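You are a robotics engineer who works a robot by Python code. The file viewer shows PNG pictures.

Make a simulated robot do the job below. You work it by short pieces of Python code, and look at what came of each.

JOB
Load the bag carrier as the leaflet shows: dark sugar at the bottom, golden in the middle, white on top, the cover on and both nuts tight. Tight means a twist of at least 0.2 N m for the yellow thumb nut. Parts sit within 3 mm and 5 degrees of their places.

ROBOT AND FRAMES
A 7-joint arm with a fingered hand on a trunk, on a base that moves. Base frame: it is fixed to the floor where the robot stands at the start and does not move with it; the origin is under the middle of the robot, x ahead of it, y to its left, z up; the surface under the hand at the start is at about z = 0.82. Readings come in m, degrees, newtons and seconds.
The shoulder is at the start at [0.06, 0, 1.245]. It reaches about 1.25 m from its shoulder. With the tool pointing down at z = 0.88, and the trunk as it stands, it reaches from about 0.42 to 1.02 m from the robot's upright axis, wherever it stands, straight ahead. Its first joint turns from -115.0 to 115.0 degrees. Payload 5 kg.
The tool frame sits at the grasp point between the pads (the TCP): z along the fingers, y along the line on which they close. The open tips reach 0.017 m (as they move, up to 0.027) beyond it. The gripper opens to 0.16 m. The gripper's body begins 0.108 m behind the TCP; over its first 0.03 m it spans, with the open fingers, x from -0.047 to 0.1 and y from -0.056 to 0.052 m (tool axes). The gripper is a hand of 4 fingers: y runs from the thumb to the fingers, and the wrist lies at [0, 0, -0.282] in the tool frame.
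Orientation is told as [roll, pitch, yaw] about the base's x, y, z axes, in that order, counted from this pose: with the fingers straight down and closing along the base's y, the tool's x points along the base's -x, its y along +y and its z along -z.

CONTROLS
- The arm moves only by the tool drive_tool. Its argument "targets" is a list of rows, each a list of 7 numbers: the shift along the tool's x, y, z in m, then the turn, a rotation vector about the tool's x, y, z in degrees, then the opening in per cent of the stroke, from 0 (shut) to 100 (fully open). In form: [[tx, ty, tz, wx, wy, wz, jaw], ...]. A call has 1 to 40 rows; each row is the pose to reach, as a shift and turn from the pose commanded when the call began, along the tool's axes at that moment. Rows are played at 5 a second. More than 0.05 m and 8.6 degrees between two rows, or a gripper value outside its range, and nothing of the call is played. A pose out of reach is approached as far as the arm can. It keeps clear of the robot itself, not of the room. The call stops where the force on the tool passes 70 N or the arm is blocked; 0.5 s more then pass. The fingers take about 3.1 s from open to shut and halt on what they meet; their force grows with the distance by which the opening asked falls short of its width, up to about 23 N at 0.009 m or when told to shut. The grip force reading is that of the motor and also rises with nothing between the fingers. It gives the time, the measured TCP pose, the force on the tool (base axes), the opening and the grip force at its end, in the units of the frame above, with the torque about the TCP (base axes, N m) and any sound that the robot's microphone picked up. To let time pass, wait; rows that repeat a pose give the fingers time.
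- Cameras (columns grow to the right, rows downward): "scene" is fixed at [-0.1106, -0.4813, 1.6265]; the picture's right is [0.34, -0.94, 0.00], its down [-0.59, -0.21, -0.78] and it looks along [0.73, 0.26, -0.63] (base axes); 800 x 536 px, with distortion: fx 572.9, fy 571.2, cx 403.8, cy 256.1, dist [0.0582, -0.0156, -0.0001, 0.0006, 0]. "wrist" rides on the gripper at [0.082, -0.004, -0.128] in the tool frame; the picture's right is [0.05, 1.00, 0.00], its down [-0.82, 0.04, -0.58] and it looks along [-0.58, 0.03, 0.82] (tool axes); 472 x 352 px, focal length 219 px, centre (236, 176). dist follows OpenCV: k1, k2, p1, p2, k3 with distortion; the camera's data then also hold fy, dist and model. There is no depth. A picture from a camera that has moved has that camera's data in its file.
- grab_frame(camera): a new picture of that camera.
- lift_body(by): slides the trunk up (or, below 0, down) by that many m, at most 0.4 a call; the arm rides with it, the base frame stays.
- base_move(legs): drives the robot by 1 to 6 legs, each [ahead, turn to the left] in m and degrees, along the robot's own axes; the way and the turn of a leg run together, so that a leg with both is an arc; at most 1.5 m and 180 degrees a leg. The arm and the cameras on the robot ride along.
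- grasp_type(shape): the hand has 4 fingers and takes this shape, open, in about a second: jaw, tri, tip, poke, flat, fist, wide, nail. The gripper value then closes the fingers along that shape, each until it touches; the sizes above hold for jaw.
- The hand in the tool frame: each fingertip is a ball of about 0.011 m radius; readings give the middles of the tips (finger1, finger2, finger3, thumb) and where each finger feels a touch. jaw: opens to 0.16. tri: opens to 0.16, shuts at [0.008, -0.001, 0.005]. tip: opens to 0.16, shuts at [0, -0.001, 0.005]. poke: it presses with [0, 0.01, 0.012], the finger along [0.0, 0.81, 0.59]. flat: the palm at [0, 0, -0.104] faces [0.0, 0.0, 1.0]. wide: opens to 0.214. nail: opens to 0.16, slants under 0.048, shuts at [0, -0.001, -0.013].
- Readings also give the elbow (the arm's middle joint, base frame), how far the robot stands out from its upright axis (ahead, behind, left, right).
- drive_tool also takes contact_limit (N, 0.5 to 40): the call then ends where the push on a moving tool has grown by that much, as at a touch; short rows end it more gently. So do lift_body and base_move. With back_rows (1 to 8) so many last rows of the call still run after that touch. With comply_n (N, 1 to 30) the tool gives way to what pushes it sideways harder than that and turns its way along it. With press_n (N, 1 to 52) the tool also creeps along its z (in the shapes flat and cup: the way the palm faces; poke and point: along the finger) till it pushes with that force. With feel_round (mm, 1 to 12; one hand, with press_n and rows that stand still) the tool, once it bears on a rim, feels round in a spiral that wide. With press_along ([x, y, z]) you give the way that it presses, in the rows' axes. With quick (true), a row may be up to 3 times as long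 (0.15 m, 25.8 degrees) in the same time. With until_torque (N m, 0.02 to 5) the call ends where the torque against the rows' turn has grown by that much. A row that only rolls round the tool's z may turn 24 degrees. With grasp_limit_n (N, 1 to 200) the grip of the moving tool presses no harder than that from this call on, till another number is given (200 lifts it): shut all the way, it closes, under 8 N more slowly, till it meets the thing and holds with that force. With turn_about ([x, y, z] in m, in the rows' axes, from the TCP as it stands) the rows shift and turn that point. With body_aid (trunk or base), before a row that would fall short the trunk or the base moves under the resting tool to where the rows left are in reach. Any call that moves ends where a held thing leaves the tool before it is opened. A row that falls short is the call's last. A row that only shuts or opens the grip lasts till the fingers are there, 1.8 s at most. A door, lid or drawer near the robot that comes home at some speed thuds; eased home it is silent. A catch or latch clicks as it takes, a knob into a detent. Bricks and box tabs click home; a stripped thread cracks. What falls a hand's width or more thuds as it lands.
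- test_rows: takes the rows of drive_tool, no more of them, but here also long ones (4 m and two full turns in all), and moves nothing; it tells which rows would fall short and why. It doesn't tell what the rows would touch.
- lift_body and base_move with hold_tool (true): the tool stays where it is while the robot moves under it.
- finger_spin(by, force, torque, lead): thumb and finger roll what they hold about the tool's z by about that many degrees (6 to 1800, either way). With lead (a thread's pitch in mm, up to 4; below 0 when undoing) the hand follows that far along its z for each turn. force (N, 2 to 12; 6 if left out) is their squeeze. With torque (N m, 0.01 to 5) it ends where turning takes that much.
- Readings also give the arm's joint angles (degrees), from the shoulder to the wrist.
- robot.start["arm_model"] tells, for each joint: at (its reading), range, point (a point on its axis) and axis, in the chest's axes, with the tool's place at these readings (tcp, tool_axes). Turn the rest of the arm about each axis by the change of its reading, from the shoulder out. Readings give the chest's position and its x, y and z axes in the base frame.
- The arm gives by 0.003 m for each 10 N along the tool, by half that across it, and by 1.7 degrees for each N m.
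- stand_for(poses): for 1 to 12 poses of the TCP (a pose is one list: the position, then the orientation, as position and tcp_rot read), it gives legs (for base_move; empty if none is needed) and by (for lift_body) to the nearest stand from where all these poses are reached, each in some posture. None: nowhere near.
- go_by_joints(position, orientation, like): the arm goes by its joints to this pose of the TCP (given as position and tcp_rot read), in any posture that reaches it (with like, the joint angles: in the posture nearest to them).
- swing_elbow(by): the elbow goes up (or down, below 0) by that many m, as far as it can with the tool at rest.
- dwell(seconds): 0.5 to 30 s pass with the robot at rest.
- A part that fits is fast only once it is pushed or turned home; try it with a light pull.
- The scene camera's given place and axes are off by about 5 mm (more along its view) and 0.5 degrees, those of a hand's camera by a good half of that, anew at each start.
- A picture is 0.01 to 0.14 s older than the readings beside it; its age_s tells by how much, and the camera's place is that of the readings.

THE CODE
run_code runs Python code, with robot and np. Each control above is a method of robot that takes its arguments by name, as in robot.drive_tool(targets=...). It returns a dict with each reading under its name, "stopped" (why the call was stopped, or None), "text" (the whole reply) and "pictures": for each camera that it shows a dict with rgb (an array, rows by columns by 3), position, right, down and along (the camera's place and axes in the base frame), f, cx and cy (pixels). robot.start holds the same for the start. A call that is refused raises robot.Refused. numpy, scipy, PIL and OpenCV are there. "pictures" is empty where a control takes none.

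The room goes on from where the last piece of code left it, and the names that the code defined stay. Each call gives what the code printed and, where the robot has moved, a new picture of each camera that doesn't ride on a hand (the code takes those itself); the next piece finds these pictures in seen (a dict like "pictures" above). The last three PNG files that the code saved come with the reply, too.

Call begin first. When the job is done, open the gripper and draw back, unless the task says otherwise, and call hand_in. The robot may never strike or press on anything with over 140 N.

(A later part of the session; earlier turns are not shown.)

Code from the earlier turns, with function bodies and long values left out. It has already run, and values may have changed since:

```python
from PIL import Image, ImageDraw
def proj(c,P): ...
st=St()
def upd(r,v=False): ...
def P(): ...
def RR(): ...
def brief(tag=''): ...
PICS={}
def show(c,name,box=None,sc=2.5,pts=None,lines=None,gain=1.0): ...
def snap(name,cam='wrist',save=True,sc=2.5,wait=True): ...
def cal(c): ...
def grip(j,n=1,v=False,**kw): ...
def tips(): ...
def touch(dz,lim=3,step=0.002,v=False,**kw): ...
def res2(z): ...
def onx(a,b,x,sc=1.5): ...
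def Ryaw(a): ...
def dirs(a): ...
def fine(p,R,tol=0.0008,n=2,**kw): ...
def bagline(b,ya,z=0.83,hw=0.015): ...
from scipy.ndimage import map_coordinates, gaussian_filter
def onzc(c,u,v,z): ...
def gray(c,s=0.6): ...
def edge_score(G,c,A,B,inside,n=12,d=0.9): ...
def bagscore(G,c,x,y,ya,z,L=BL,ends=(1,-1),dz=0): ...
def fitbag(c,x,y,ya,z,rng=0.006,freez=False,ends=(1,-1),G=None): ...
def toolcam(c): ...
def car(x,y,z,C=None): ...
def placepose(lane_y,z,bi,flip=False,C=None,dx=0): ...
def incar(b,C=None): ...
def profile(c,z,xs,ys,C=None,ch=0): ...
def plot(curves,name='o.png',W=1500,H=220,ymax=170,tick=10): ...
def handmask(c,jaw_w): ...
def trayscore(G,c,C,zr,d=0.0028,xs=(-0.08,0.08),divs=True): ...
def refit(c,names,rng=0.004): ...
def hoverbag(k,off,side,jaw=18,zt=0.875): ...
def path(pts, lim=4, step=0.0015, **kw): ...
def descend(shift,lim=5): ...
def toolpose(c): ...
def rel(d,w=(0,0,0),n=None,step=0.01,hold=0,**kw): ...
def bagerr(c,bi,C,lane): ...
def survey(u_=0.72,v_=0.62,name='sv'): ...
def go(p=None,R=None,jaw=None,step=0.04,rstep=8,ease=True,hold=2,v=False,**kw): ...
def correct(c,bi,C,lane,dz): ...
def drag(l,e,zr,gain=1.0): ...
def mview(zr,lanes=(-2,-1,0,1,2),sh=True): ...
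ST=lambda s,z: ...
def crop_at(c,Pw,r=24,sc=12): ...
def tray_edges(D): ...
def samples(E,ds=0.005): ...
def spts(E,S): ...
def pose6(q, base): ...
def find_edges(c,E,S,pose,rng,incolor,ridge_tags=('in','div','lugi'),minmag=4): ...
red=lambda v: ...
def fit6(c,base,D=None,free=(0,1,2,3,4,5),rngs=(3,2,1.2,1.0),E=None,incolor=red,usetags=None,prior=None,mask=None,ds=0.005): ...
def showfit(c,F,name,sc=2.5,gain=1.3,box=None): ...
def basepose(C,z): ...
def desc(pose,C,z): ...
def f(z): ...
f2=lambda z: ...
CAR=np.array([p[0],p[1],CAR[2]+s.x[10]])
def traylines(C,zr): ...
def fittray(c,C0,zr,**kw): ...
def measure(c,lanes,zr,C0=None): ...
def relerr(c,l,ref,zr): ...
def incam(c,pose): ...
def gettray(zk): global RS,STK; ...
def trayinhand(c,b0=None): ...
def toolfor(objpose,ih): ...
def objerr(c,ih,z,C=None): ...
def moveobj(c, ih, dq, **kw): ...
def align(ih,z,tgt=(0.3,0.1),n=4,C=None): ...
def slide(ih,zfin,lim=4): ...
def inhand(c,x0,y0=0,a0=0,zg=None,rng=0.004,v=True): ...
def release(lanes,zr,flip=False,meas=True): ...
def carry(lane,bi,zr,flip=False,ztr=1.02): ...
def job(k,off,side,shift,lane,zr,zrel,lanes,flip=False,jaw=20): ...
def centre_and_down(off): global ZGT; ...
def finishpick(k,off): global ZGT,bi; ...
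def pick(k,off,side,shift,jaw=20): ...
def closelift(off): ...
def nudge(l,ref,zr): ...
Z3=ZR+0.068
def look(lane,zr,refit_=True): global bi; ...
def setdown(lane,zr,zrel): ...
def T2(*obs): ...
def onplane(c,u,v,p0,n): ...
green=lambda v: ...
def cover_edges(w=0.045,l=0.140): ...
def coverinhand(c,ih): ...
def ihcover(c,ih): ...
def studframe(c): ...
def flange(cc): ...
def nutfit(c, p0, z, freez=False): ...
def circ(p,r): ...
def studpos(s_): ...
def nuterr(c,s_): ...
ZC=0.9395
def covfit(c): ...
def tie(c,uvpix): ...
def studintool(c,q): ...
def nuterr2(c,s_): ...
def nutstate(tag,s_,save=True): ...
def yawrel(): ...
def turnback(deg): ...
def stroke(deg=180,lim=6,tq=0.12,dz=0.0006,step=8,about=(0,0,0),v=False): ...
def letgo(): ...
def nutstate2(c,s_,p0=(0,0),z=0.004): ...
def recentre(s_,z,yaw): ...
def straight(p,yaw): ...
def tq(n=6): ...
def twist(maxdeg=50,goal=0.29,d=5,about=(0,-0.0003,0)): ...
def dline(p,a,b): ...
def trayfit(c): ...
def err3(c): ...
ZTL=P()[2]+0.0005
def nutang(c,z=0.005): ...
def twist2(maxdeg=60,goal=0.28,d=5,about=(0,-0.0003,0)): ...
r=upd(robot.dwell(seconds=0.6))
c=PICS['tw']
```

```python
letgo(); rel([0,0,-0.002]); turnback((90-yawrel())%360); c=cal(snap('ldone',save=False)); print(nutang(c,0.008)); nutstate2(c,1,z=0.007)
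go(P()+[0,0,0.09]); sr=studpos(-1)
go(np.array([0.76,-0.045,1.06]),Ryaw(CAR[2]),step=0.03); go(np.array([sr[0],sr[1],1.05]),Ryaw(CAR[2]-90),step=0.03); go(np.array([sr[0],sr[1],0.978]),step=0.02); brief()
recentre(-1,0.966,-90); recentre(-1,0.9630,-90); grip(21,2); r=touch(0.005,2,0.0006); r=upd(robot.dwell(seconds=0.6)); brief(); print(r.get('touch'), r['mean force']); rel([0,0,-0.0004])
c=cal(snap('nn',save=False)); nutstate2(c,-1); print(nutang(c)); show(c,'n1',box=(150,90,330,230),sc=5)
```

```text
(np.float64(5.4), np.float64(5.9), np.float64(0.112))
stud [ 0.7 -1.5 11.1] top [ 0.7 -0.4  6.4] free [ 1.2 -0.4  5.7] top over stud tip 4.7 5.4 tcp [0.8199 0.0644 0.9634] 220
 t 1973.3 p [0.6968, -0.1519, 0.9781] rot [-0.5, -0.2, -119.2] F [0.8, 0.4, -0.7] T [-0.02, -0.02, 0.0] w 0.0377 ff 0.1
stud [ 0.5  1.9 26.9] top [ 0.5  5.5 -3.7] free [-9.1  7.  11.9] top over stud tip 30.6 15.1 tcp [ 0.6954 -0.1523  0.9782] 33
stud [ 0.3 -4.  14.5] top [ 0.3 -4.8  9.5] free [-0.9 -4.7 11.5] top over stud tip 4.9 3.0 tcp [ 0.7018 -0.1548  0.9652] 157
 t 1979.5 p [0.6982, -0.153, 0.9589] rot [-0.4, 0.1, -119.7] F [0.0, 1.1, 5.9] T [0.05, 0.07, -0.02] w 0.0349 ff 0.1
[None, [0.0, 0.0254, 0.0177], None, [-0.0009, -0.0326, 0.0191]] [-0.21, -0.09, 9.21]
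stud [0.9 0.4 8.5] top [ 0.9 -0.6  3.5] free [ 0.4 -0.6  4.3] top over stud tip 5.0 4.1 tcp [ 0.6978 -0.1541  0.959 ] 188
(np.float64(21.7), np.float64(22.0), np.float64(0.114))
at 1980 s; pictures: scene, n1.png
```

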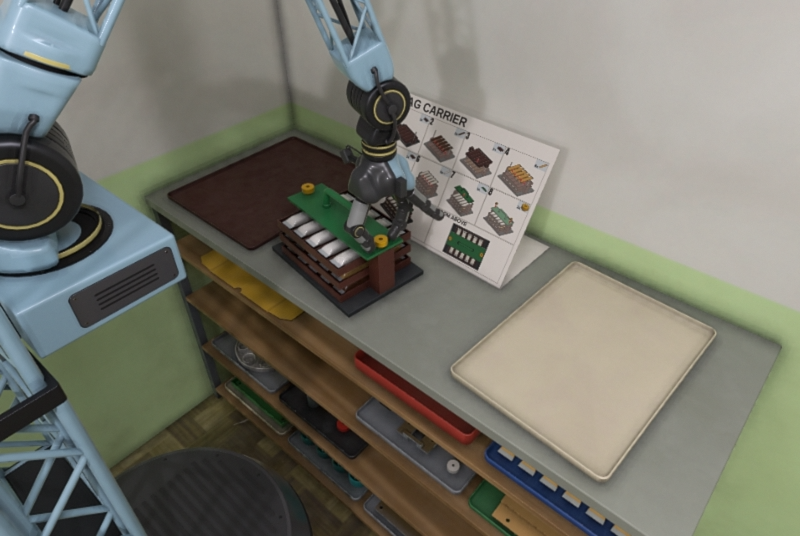

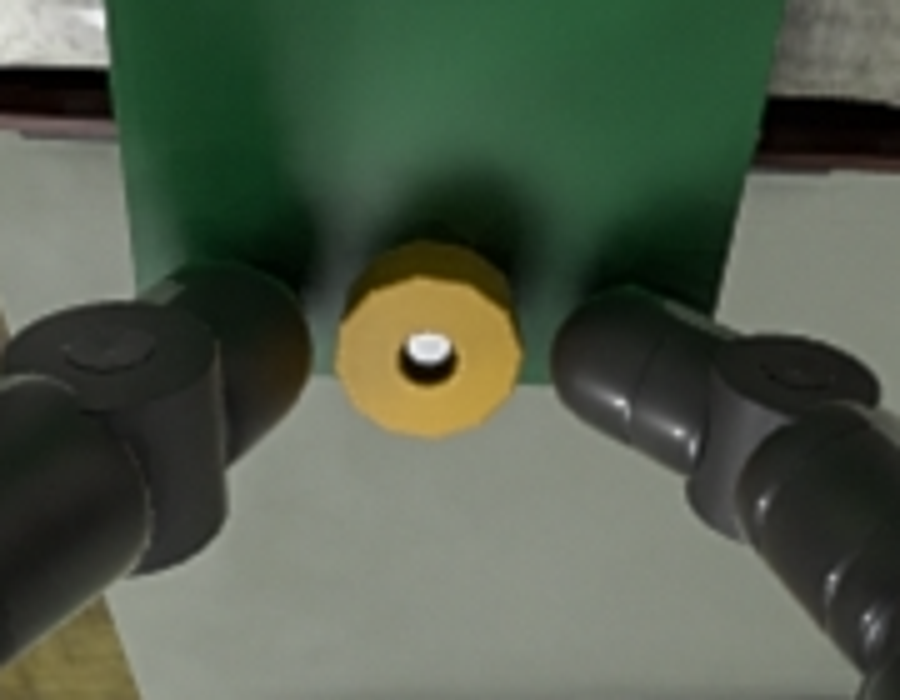

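```python
rel([0,0,-0.0013]); r=upd(robot.dwell(seconds=0.6)); brief(); print(r['mean force'],'free',tq())
r=grip(0,3,grasp_limit_n=22); r=upd(robot.dwell(seconds=0.6)); brief(); print(r.get('touch'),r['mean force'])
T=twist2(30,0.28,d=3)
c=PICS['tw']; show(c,'n2',sc=2.2)
```

```text
t 1981.8 p [0.6984, -0.1522, 0.9616] rot [-0.4, 0.1, -119.7] F [0.4, 1.1, 4.8] T [0.02, 0.08, 0.01] w 0.0345 ff 0.0
[-0.48, 0.35, 6.46] free [ 0.068  0.163 -0.008]
 t 1986.7 p [0.6992, -0.1537, 0.9598] rot [-0.3, 0.2, -119.7] F [-1.5, 1.3, 0.4] T [0.03, 0.02, -0.04] w 0.0185 ff 22.0
[None, [-0.0003, 0.0122, 0.0056], None, [-0.0002, -0.0143, 0.003]] [-2.23, 1.9, 7.92]
turned 2.7 T [0.042 0.028 0.015] F [-3.31, 1.89, 6.58] ff 21.9 facet (np.float64(18.2), np.float64(15.7), np.float64(0.107)) 
turned 5.8 T [0.027 0.062 0.028] F [-3.44, 2.49, 4.97] ff 22.1 facet (np.float64(19.4), np.float64(13.9), np.float64(0.108)) 
turned 8.8 T [-0.032 -0.023  0.012] F [-3.28, 2.07, 4.03] ff 22.1 facet (np.float64(22.9), np.float64(14.3), np.float64(0.112)) 
turned 12.0 T [0.035 0.03  0.028] F [-3.4, 2.71, 6.08] ff 21.8 facet (np.float64(25.6), np.float64(13.8), np.float64(0.127)) 
turned 14.5 T [0.035 0.01  0.035] F [-3.66, 2.5, 6.73] ff 22.2 facet (np.float64(28.1), np.float64(13.8), np.float64(0.085)) 
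turned 17.9 T [0.07  0.092 0.05 ] F [-2.78, 2.71, 7.93] ff 21.9 facet (np.float64(1.7), np.float64(14.0), np.float64(0.146)) 
turned 20.9 T [0.065 0.068 0.045] F [-3.03, 2.84, 7.81] ff 21.6 facet (np.float64(4.7), np.float64(13.9), np.float64(0.148)) 
turned 23.5 T [0.018 0.    0.02 ] F [-2.7, 3.27, 6.56] ff 21.7 facet (np.float64(6.9), np.float64(13.7), np.float64(0.085)) 
turned 27.0 T [-0.035 -0.005  0.025] F [-2.04, 3.28, 6.36] ff 22.0 facet (np.float64(9.9), np.float64(13.3), np.float64(0.098)) 
turned 29.8 T [-0.008 -0.01   0.022] F [-1.96, 3.38, 6.25] ff 21.8 facet (np.float64(12.3), np.float64(12.7), np.float64(0.14))
at 2018 s; pictures: scene, n2.png
```

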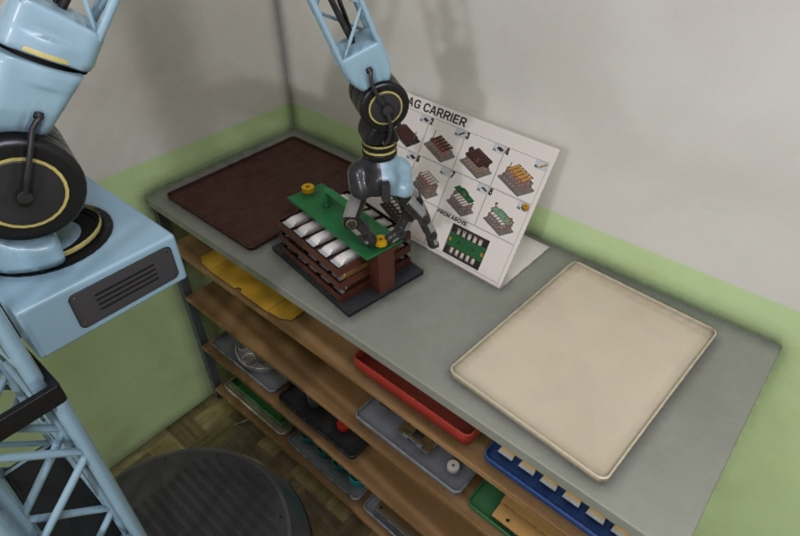

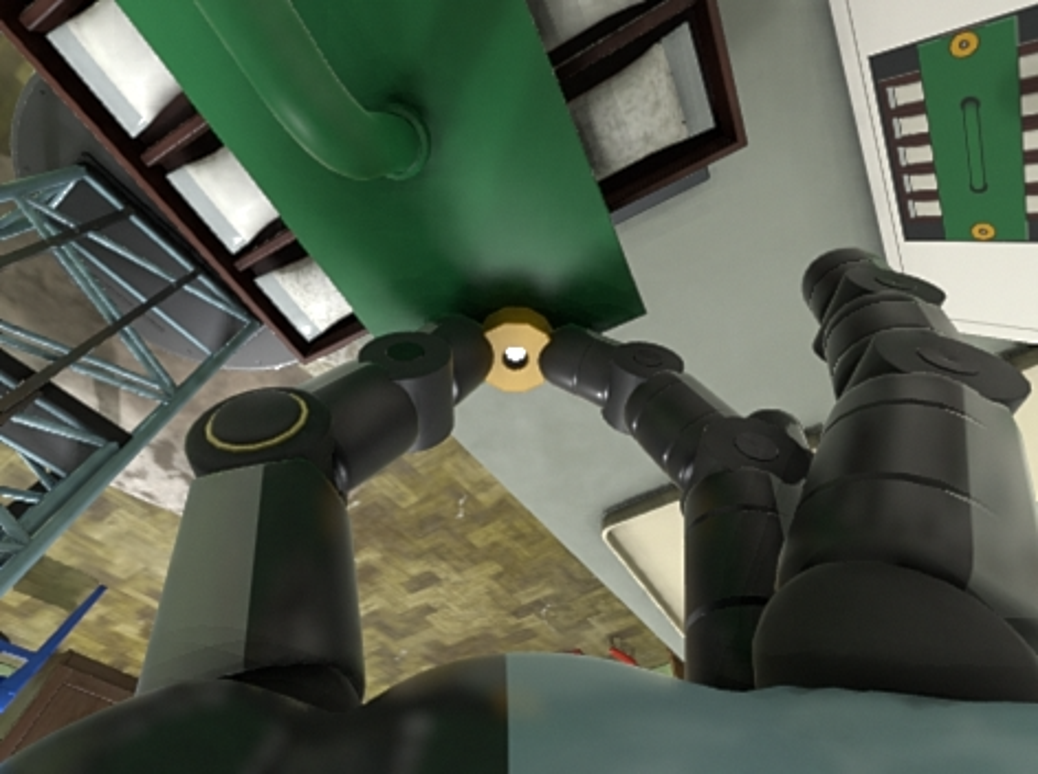

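```python
r=letgo(); rel([0,0,-0.004]); turnback((-90-yawrel())%360); r=upd(robot.dwell(seconds=0.6)); brief(); print(r['mean force'],tq())
c=cal(snap('r2',save=False)); nutstate2(c,-1,z=0.008); print(nutang(c,0.008))
for nm in ['n0','rdone','r2']:
    cc=cal(PICS[nm]); Ft=trayfit(cc); Fc=covfit(cc); print(nm,'tray',desc(Ft['pose'],CAR,Z3),'cover',desc(Fc['pose'],CAR,ZC))
show(c,'n1',sc=2.2); show(cal(PICS['rdone']),'n2',sc=2.2)
s_=robot.grab_frame(camera='scene')['pictures']['scene']; show(s_,'n3',box=(260,170,440,325),sc=6)
```

```text
t 2022.5 p [0.698, -0.1533, 0.9634] rot [0.1, 0.6, -119.4] F [0.3, -0.3, 0.1] T [-0.05, 0.0, 0.01] w 0.0366 ff 0.1
[-0.04, 0.02, 0.07] [-0.002 -0.01   0.003]
stud [ 1.5 -1.  11.5] top [ 1.5 -1.8  5.8] free [ 0.3 -1.8  7.7] top over stud tip 5.6 3.7 tcp [ 0.6975 -0.1552  0.9633] 198
(np.float64(13.5), np.float64(14.0), np.float64(0.124))
n0 tray [-0.79  1.99  0.96  0.04  0.03 -0.01] cover [-0.32  2.97  1.79  0.    0.   -0.05]
rdone tray [ 0.39  0.97  1.65  0.04  0.02 -0.02] cover [ 0.56  2.89  2.43  0.    0.   -0.18]
r2 tray [-0.39 -0.2   0.12  0.03  0.04  0.13] cover [-0.28  1.67  0.83  0.    0.   -0.23]
at 2026 s; pictures: scene, n1.png, n2.png, n3.png
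```

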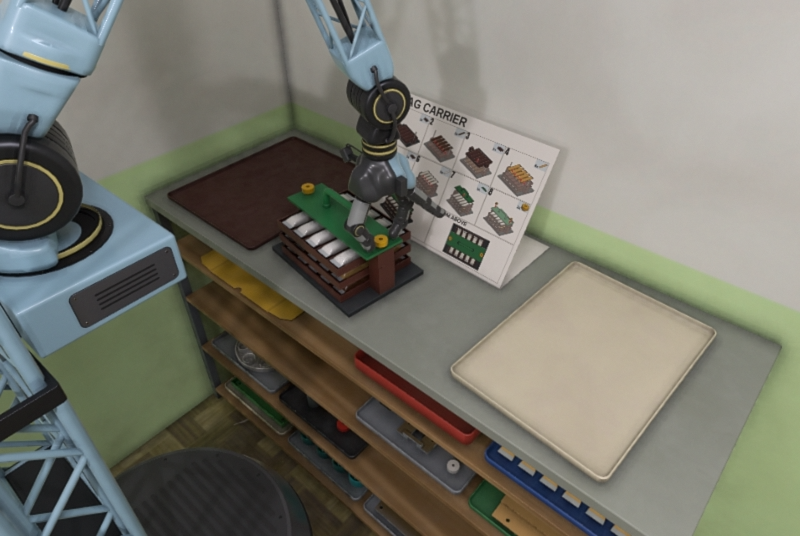

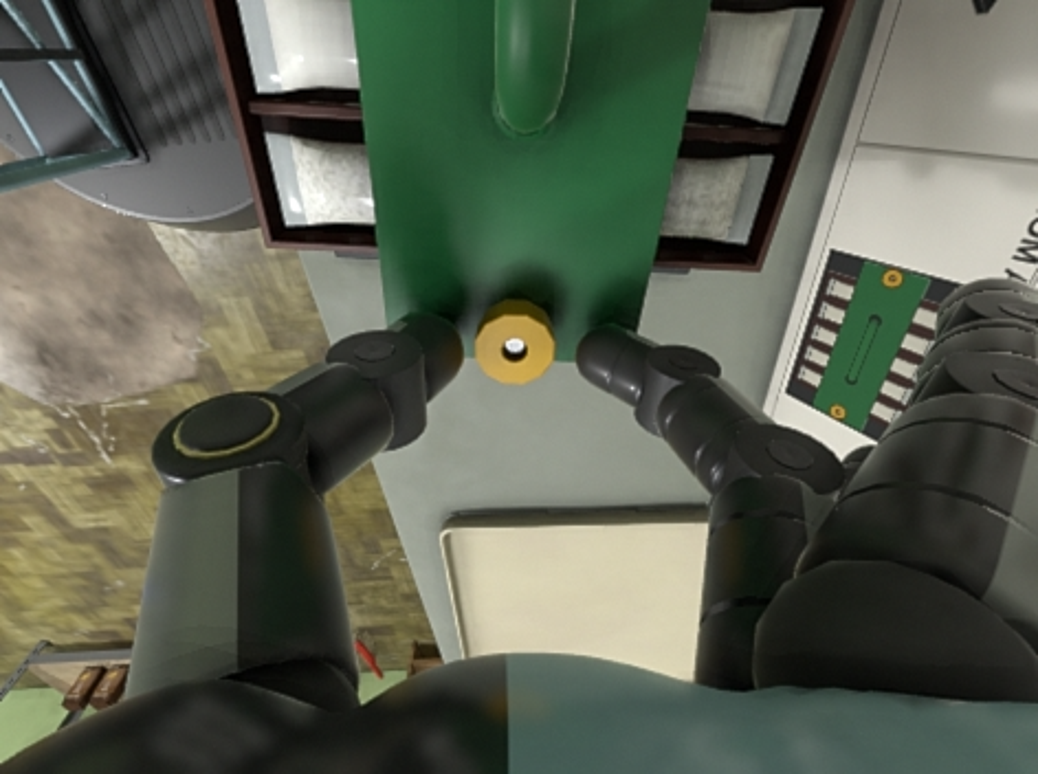

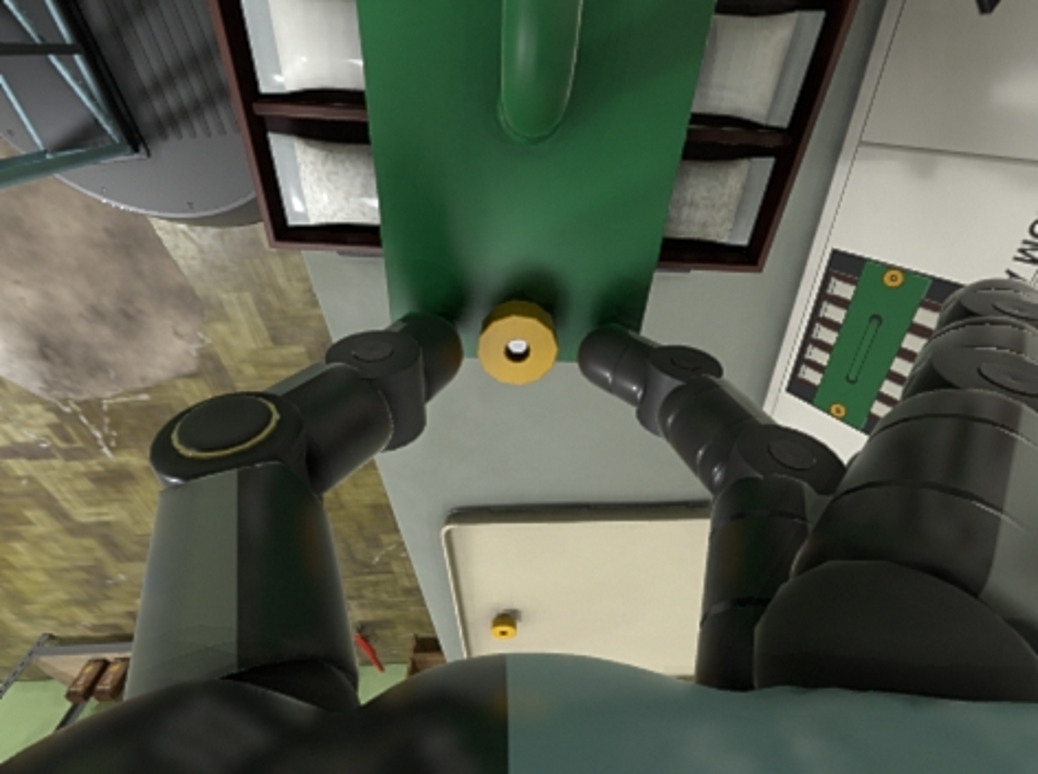

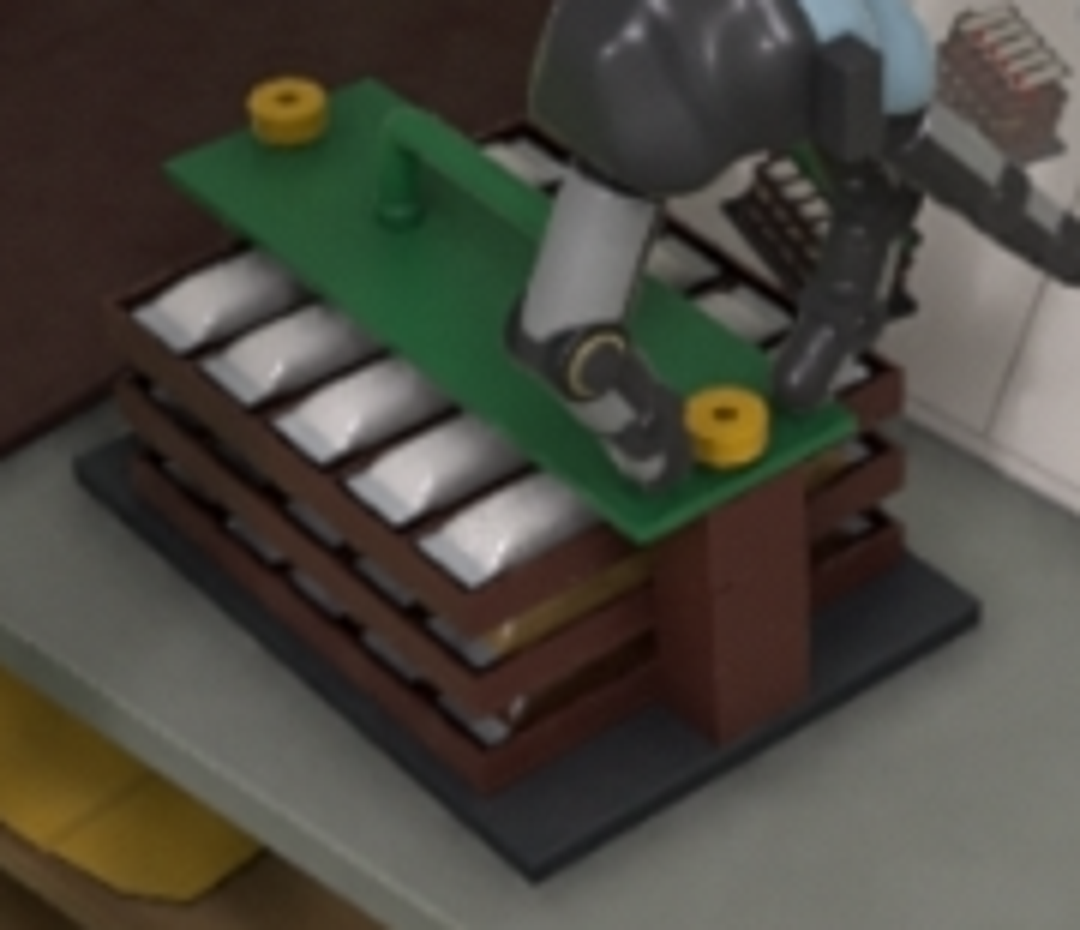

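```python
go(P()+RR()@np.array([0.0008,-0.0012,0.0012]),Ryaw(CAR[2]-90)); r=upd(robot.dwell(seconds=0.6)); brief(); print(r['mean force'],r.get('touch'))
c=cal(snap('nn',save=False)); nutstate2(c,-1); print(nutang(c))
r=grip(0,3,grasp_limit_n=22); r=upd(robot.dwell(seconds=0.6)); brief(); print(r.get('touch'),r['mean force'])
T=twist2(60,0.27,d=6)
c=PICS['tw']; show(c,'n2',sc=2.2)
```

```text
t 2027.4 p [0.698, -0.1532, 0.9628] rot [0.2, 0.0, -119.4] F [-0.3, 1.0, 0.0] T [-0.01, 0.01, 0.01] w 0.0366 ff 0.1
[0.1, -0.23, -0.46] None
stud [ 1.2 -0.3 11.3] top [ 1.2 -1.1  5.7] free [-0.1 -1.1  7.8] top over stud tip 5.6 3.5 tcp [ 0.699  -0.1535  0.9639] 180
(np.float64(13.1), np.float64(13.5), np.float64(0.119))
 t 2030.4 p [0.6979, -0.1531, 0.9623] rot [0.2, 0.0, -119.4] F [-0.9, -0.6, -0.1] T [0.01, 0.04, 0.03] w 0.0212 ff 22.0
[None, [-0.0006, 0.0123, 0.006], None, [0.0001, -0.0145, 0.0045]] [-0.63, 0.24, 0.35]
turned 5.6 T [0.01  0.002 0.24 ] F [-2.86, -1.19, 2.36] ff 21.8 facet (np.float64(13.8), np.float64(8.8), np.float64(0.095)) 
turned 11.4 T [-0.005  0.003  0.315] F [-1.69, -1.45, 0.61] ff 21.5 facet (np.float64(12.6), np.float64(1.8), np.float64(0.091))
at 2036 s; pictures: scene, n2.png
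```

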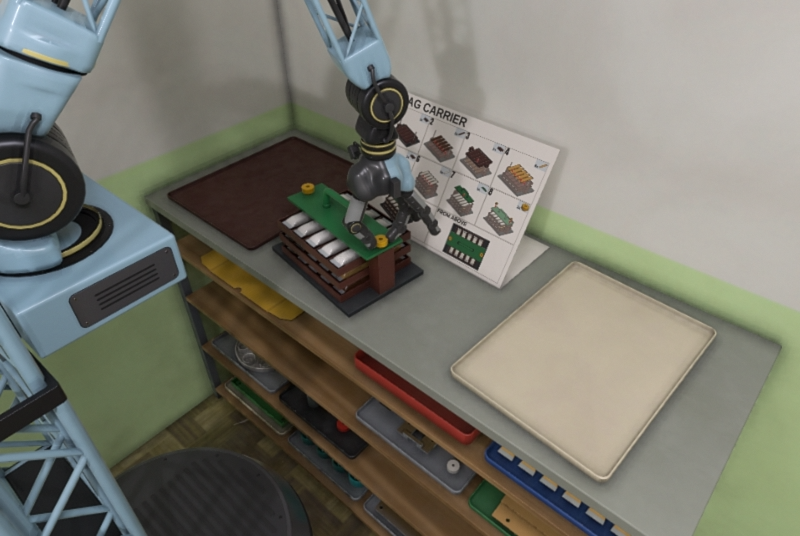

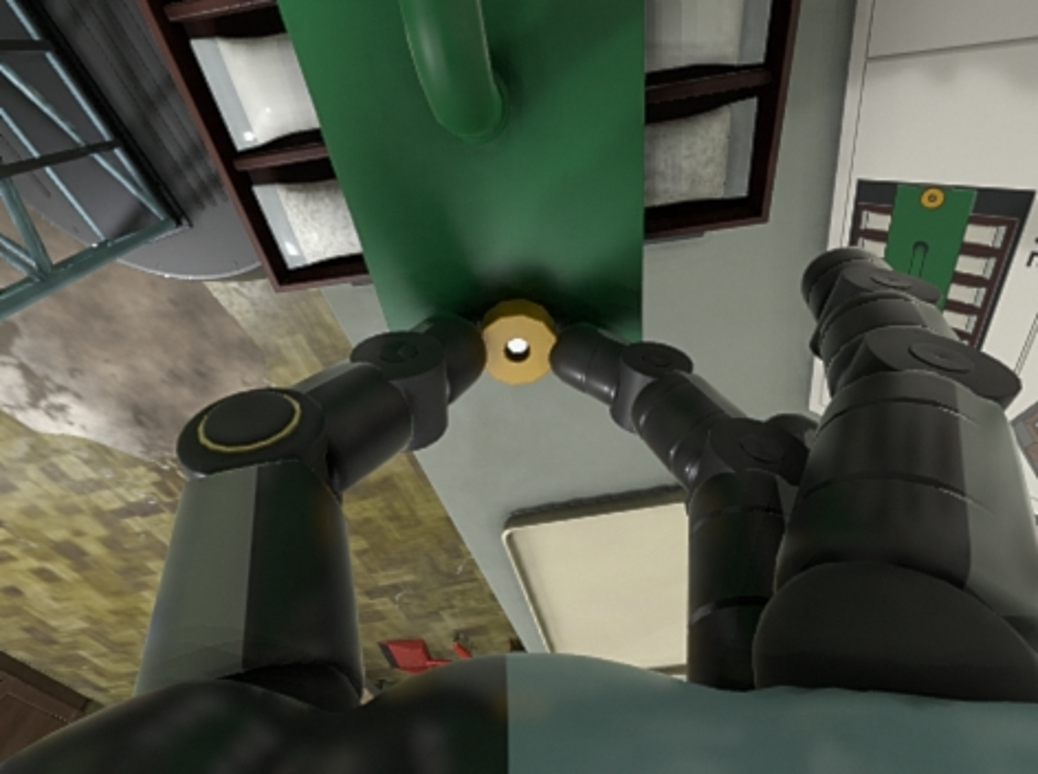

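```python
letgo(); rel([0,0,-0.003]); turnback((-90-yawrel())%360); c=cal(snap('rdone2',save=False)); print('right',nutang(c,0.009))
go(P()+[0,0,0.09]); sl=studpos(1)
go(np.array([0.76,-0.045,1.06]),Ryaw(CAR[2]),step=0.03); go(np.array([sl[0],sl[1],1.05]),Ryaw(CAR[2]+90),step=0.03); go(np.array([sl[0],sl[1],0.978]),step=0.02); brief()
c=cal(snap('nn',save=False)); s,top,nf=nutstate2(c,1,z=0.021); go(P()+RR()@np.array([s[0]-0.0007,top[1]+0.0005,0.0125]),Ryaw(CAR[2]+90),step=0.01); brief()
c=cal(snap('nn',save=False)); s,top,nf=nutstate2(c,1,z=0.008); print(nutang(c,0.008)); print(st.r['mean force'],st.r.get('touch'))
```

```text
right (np.float64(14.3), np.float64(14.9), np.float64(0.099))
 t 2050.8 p [0.8213, 0.0619, 0.9786] rot [0.0, -0.2, 60.2] F [0.1, 0.3, 0.6] T [0.05, 0.01, -0.03] w 0.0376 ff 0.0
stud [-1.9  0.9 26.8] top [-1.9  1.6 22.9] free [-0.8  1.5 21. ] top over stud tip 3.9 5.8 tcp [0.82   0.0616 0.9787] 193
 t 2052.5 p [0.8192, 0.0659, 0.965] rot [-0.2, -0.2, 60.6] F [0.8, -0.9, 0.7] T [0.04, -0.03, -0.01] w 0.0376 ff 0.0
stud [ 0.7 -1.9 12.9] top [ 0.7 -1.1  8.8] free [ 1.9 -1.1  6.9] top over stud tip 4.1 6.0 tcp [0.8182 0.0653 0.9658] 227
(np.float64(5.1), np.float64(5.5), np.float64(0.132))
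[-0.19, 0.33, 0.07] None
at 2053 s; pictures: scene
```

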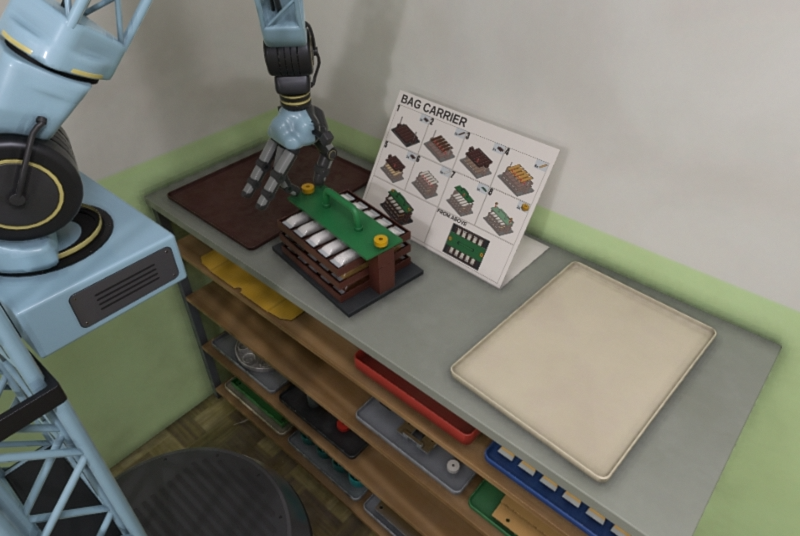

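```python
rel([0,-0.0006,0.0023]); turnback(9); c=cal(snap('nn',save=False)); nutstate2(c,1); print(nutang(c)); print(st.r['mean force'],st.r.get('touch'))
r=grip(0,3,grasp_limit_n=22); r=upd(robot.dwell(seconds=0.6)); brief(); print(r.get('touch'),r['mean force'])
T=twist2(40,0.27,d=3)
```

```text
stud [ 1.3 -1.3 10.7] top [ 1.3 -0.4  6.5] free [ 2.2 -0.4  5.1] top over stud tip 4.2 5.6 tcp [0.8191 0.0653 0.9635] 216
(np.float64(5.2), np.float64(14.9), np.float64(0.116))
[0.23, 0.06, -0.2] None
 t 2057.1 p [0.8193, 0.0655, 0.9622] rot [-0.2, -0.1, 69.8] F [-0.4, -0.4, 0.4] T [0.01, 0.0, 0.02] w 0.0224 ff 22.2
[None, [-0.0001, 0.0119, 0.006], None, [-0.0003, -0.0143, 0.0049]] [-0.07, 0.09, -0.03]
turned 3.0 T [-0.008 -0.005  0.12 ] F [-0.19, 0.35, 0.12] ff 22.0 facet (np.float64(5.8), np.float64(12.7), np.float64(0.109)) 
turned 5.8 T [-0.023 -0.018  0.198] F [1.37, -2.36, 0.24] ff 22.1 facet (np.float64(6.8), np.float64(10.8), np.float64(0.115)) 
turned 8.6 T [-0.002 -0.018  0.245] F [0.71, 3.01, -0.03] ff 21.8 facet (np.float64(6.1), np.float64(7.1), np.float64(0.116)) 
turned 11.6 T [-0.02  -0.06   0.197] F [0.96, 2.9, -0.27] ff 21.7 facet (np.float64(6.4), np.float64(4.4), np.float64(0.1)) 
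turned 14.9 T [ 0.    -0.035  0.165] F [1.87, 3.1, 0.3] ff 21.8 facet (np.float64(6.3), np.float64(1.1), np.float64(0.108))
at 2073 s; pictures: scene
```

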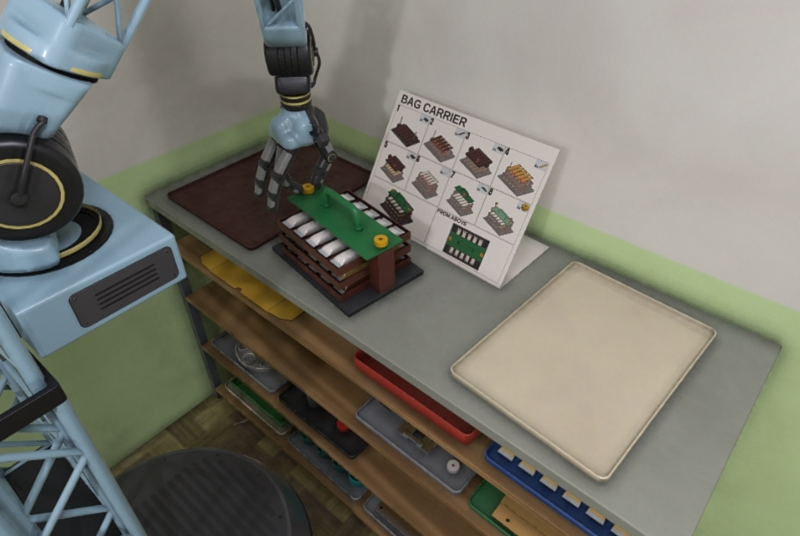

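```python
letgo(); rel([0,0,-0.003]); c=cal(snap('ldone2',save=False)); print('left',nutang(c,0.009))
go(P()+[0,0,0.10]); go(np.array([0.74,0.0,1.09]),Ryaw(CAR[2]),step=0.03); brief()
```

```text
left (np.float64(5.4), np.float64(0.1), np.float64(0.112))
 t 2080.9 p [0.7438, -0.0008, 1.0903] rot [-0.1, -0.2, -29.7] F [0.5, -0.9, -0.4] T [0.0, 0.0, -0.01] w 0.0372 ff 0.1
at 2081 s; pictures: scene
```

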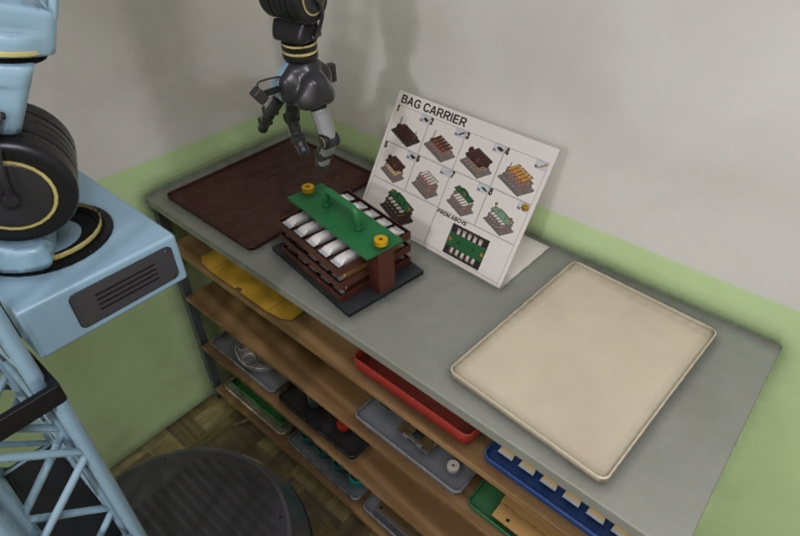

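```python
mview(Z3); c=cal(PICS['m']); Fc=covfit(c); Ft=trayfit(c); print('cover',desc(Fc['pose'],CAR,ZC),'tray',desc(Ft['pose'],CAR,Z3)); show(c,'n1',sc=2.2)
```

```text
tray [  0.4   1.2 918.6  -0.  282. ]
lane -2 dx,dy,yaw [0.1 0.4 0.5] score 440.0
lane -1 dx,dy,yaw [ 0.4 -1.1 -0.1] score 418.5
lane 0 dx,dy,yaw [ 0.8 -1.  -0.6] score 404.4
lane 1 dx,dy,yaw [ 0.1 -1.2 -1.3] score 368.6
lane 2 dx,dy,yaw [-1.1 -0.4  0. ] score 387.3
cover [ 0.04 -0.29  1.38  0.    0.   -0.17] tray [ 0.37  1.18 -0.15  0.13 -0.03 -0.01]
at 2084 s; pictures: scene, w.png, n1.png
```

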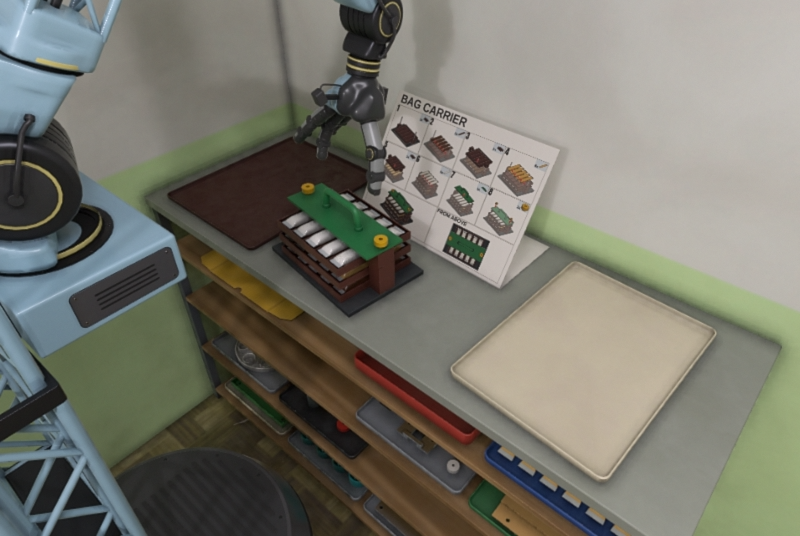

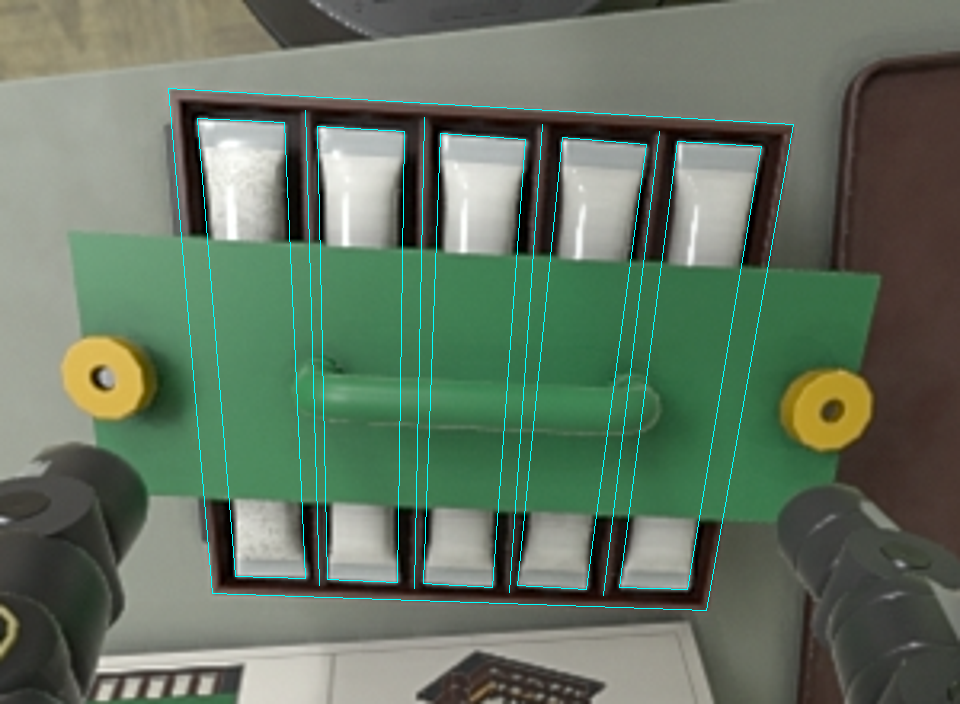

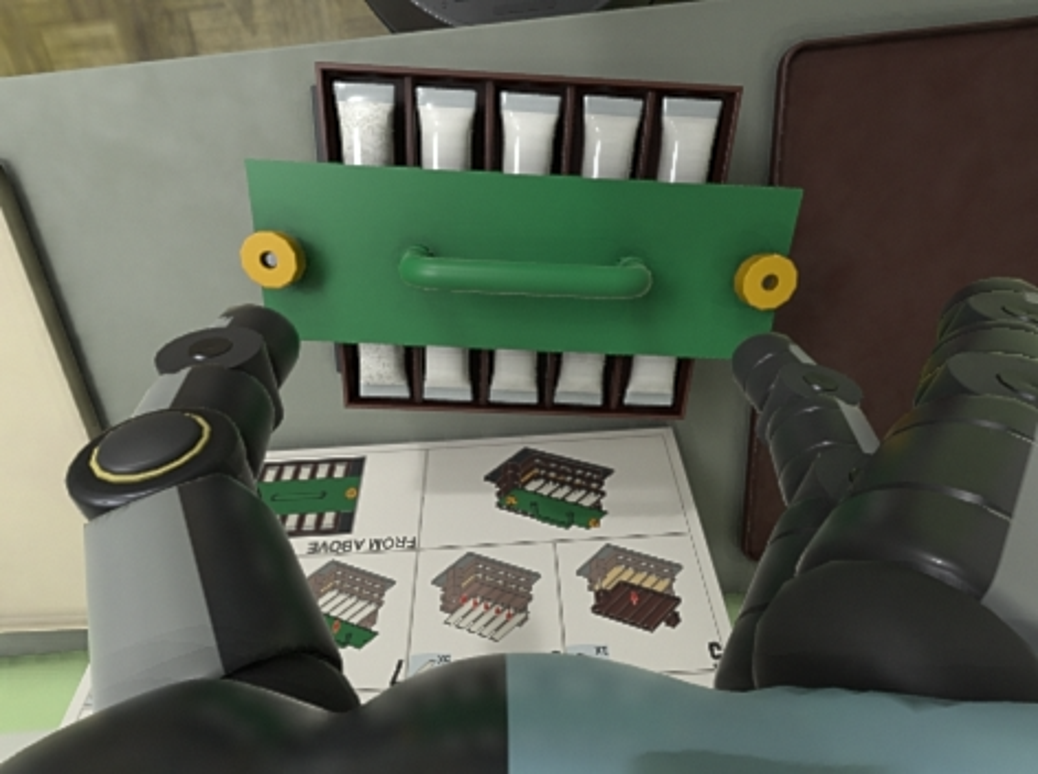

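```python
go(P()+[0,0,0.06],Ryaw(CAR[2]),jaw=100,step=0.03); go(np.array([0.72,0.12,1.18]),Ryaw(CAR[2]),jaw=100,step=0.03); grip(100,2); upd(robot.dwell(seconds=2)); brief()
s_=robot.grab_frame(camera='scene')['pictures']['scene']; show(s_,'n3',box=(260,170,440,325),sc=6)
Image.fromarray(np.vstack([robot.start['pictures']['scene']['rgb'],s_['rgb']])).save('n2.png')
```

```text
t 2089.9 p [0.7211, 0.1219, 1.1793] rot [-0.3, -0.3, -29.4] F [0.8, 0.1, -0.8] T [0.01, -0.01, -0.02] w 0.1593 ff 0.1
at 2090 s; pictures: scene, n3.png, n2.png
```

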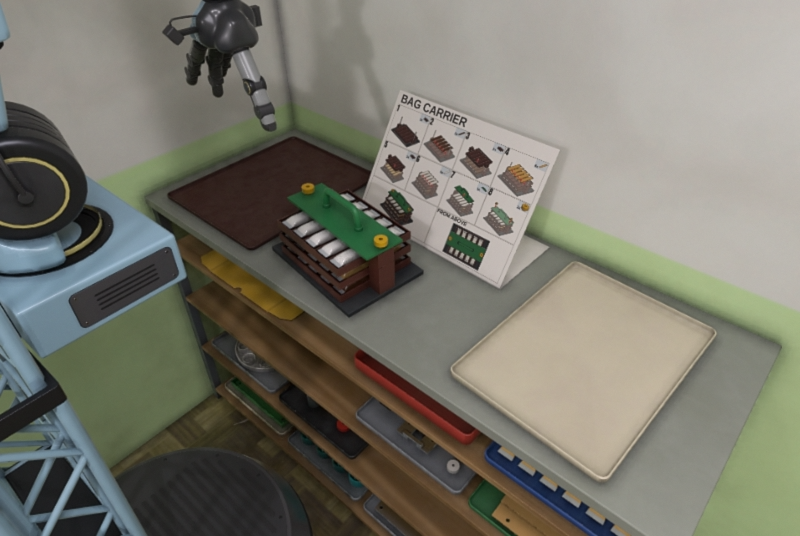

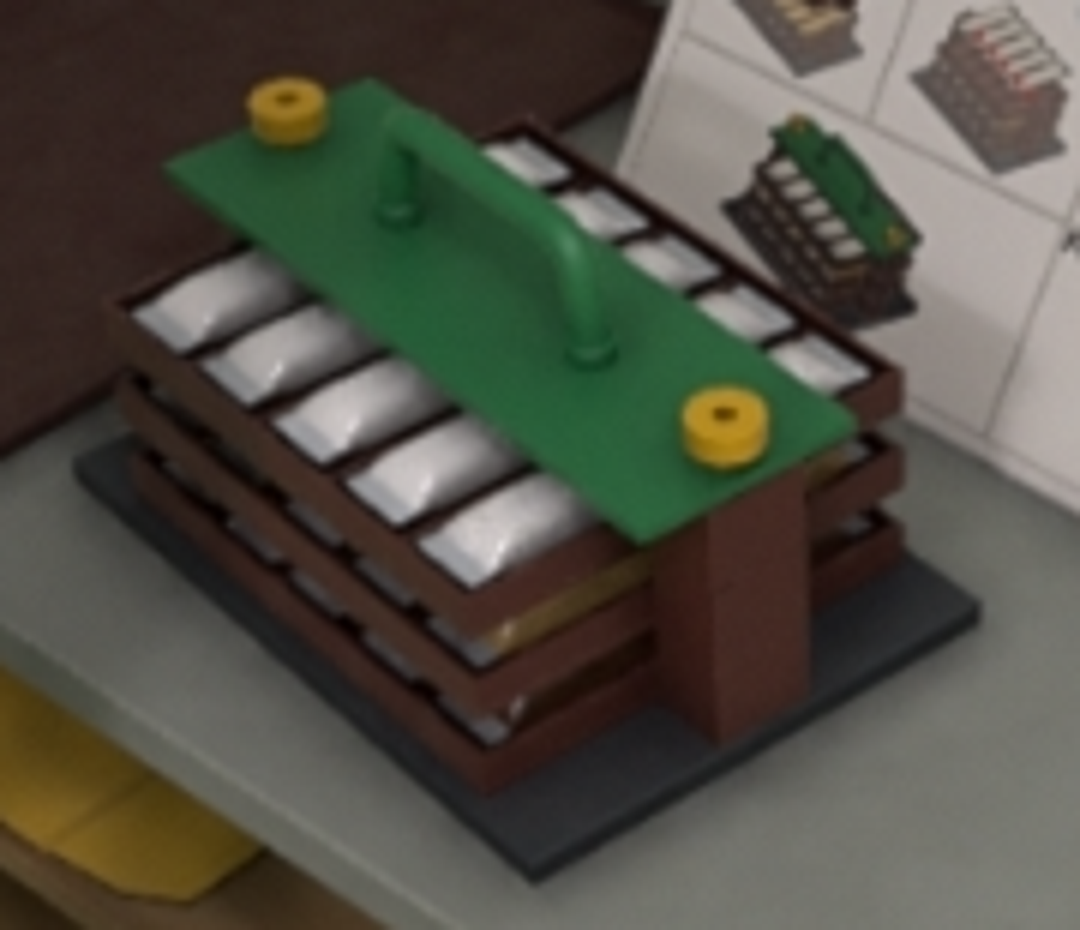

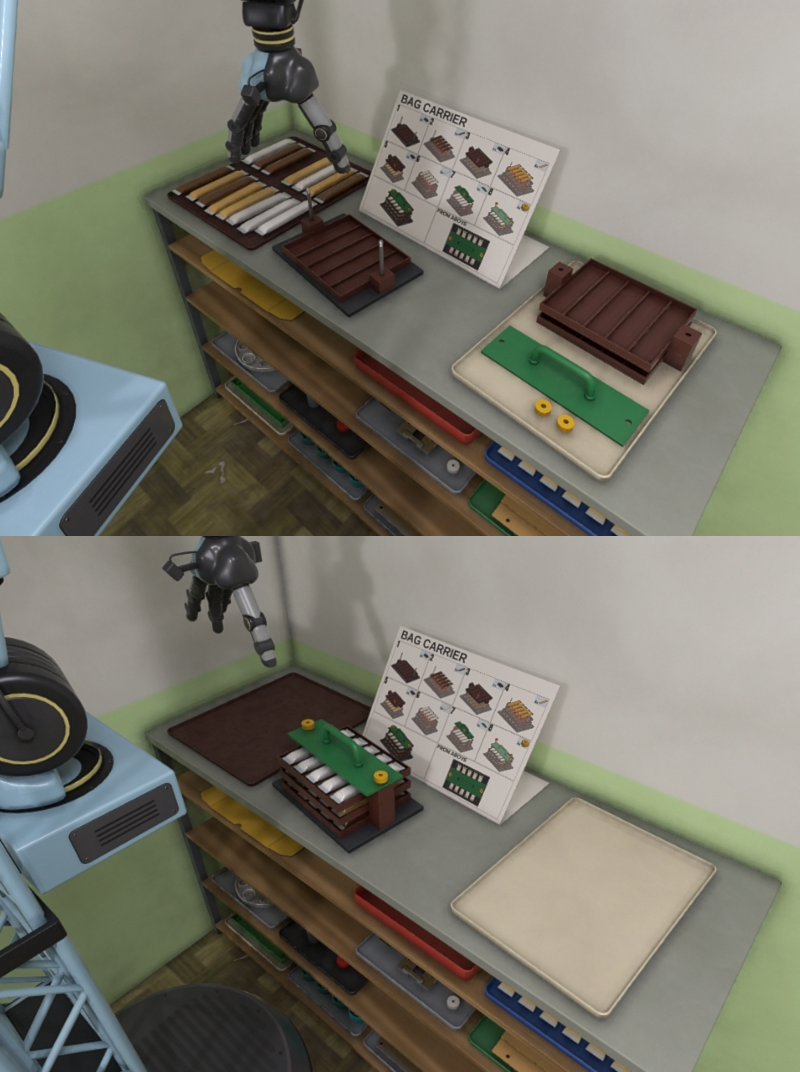

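Request:
hand_in()

```text
Handed in.
```

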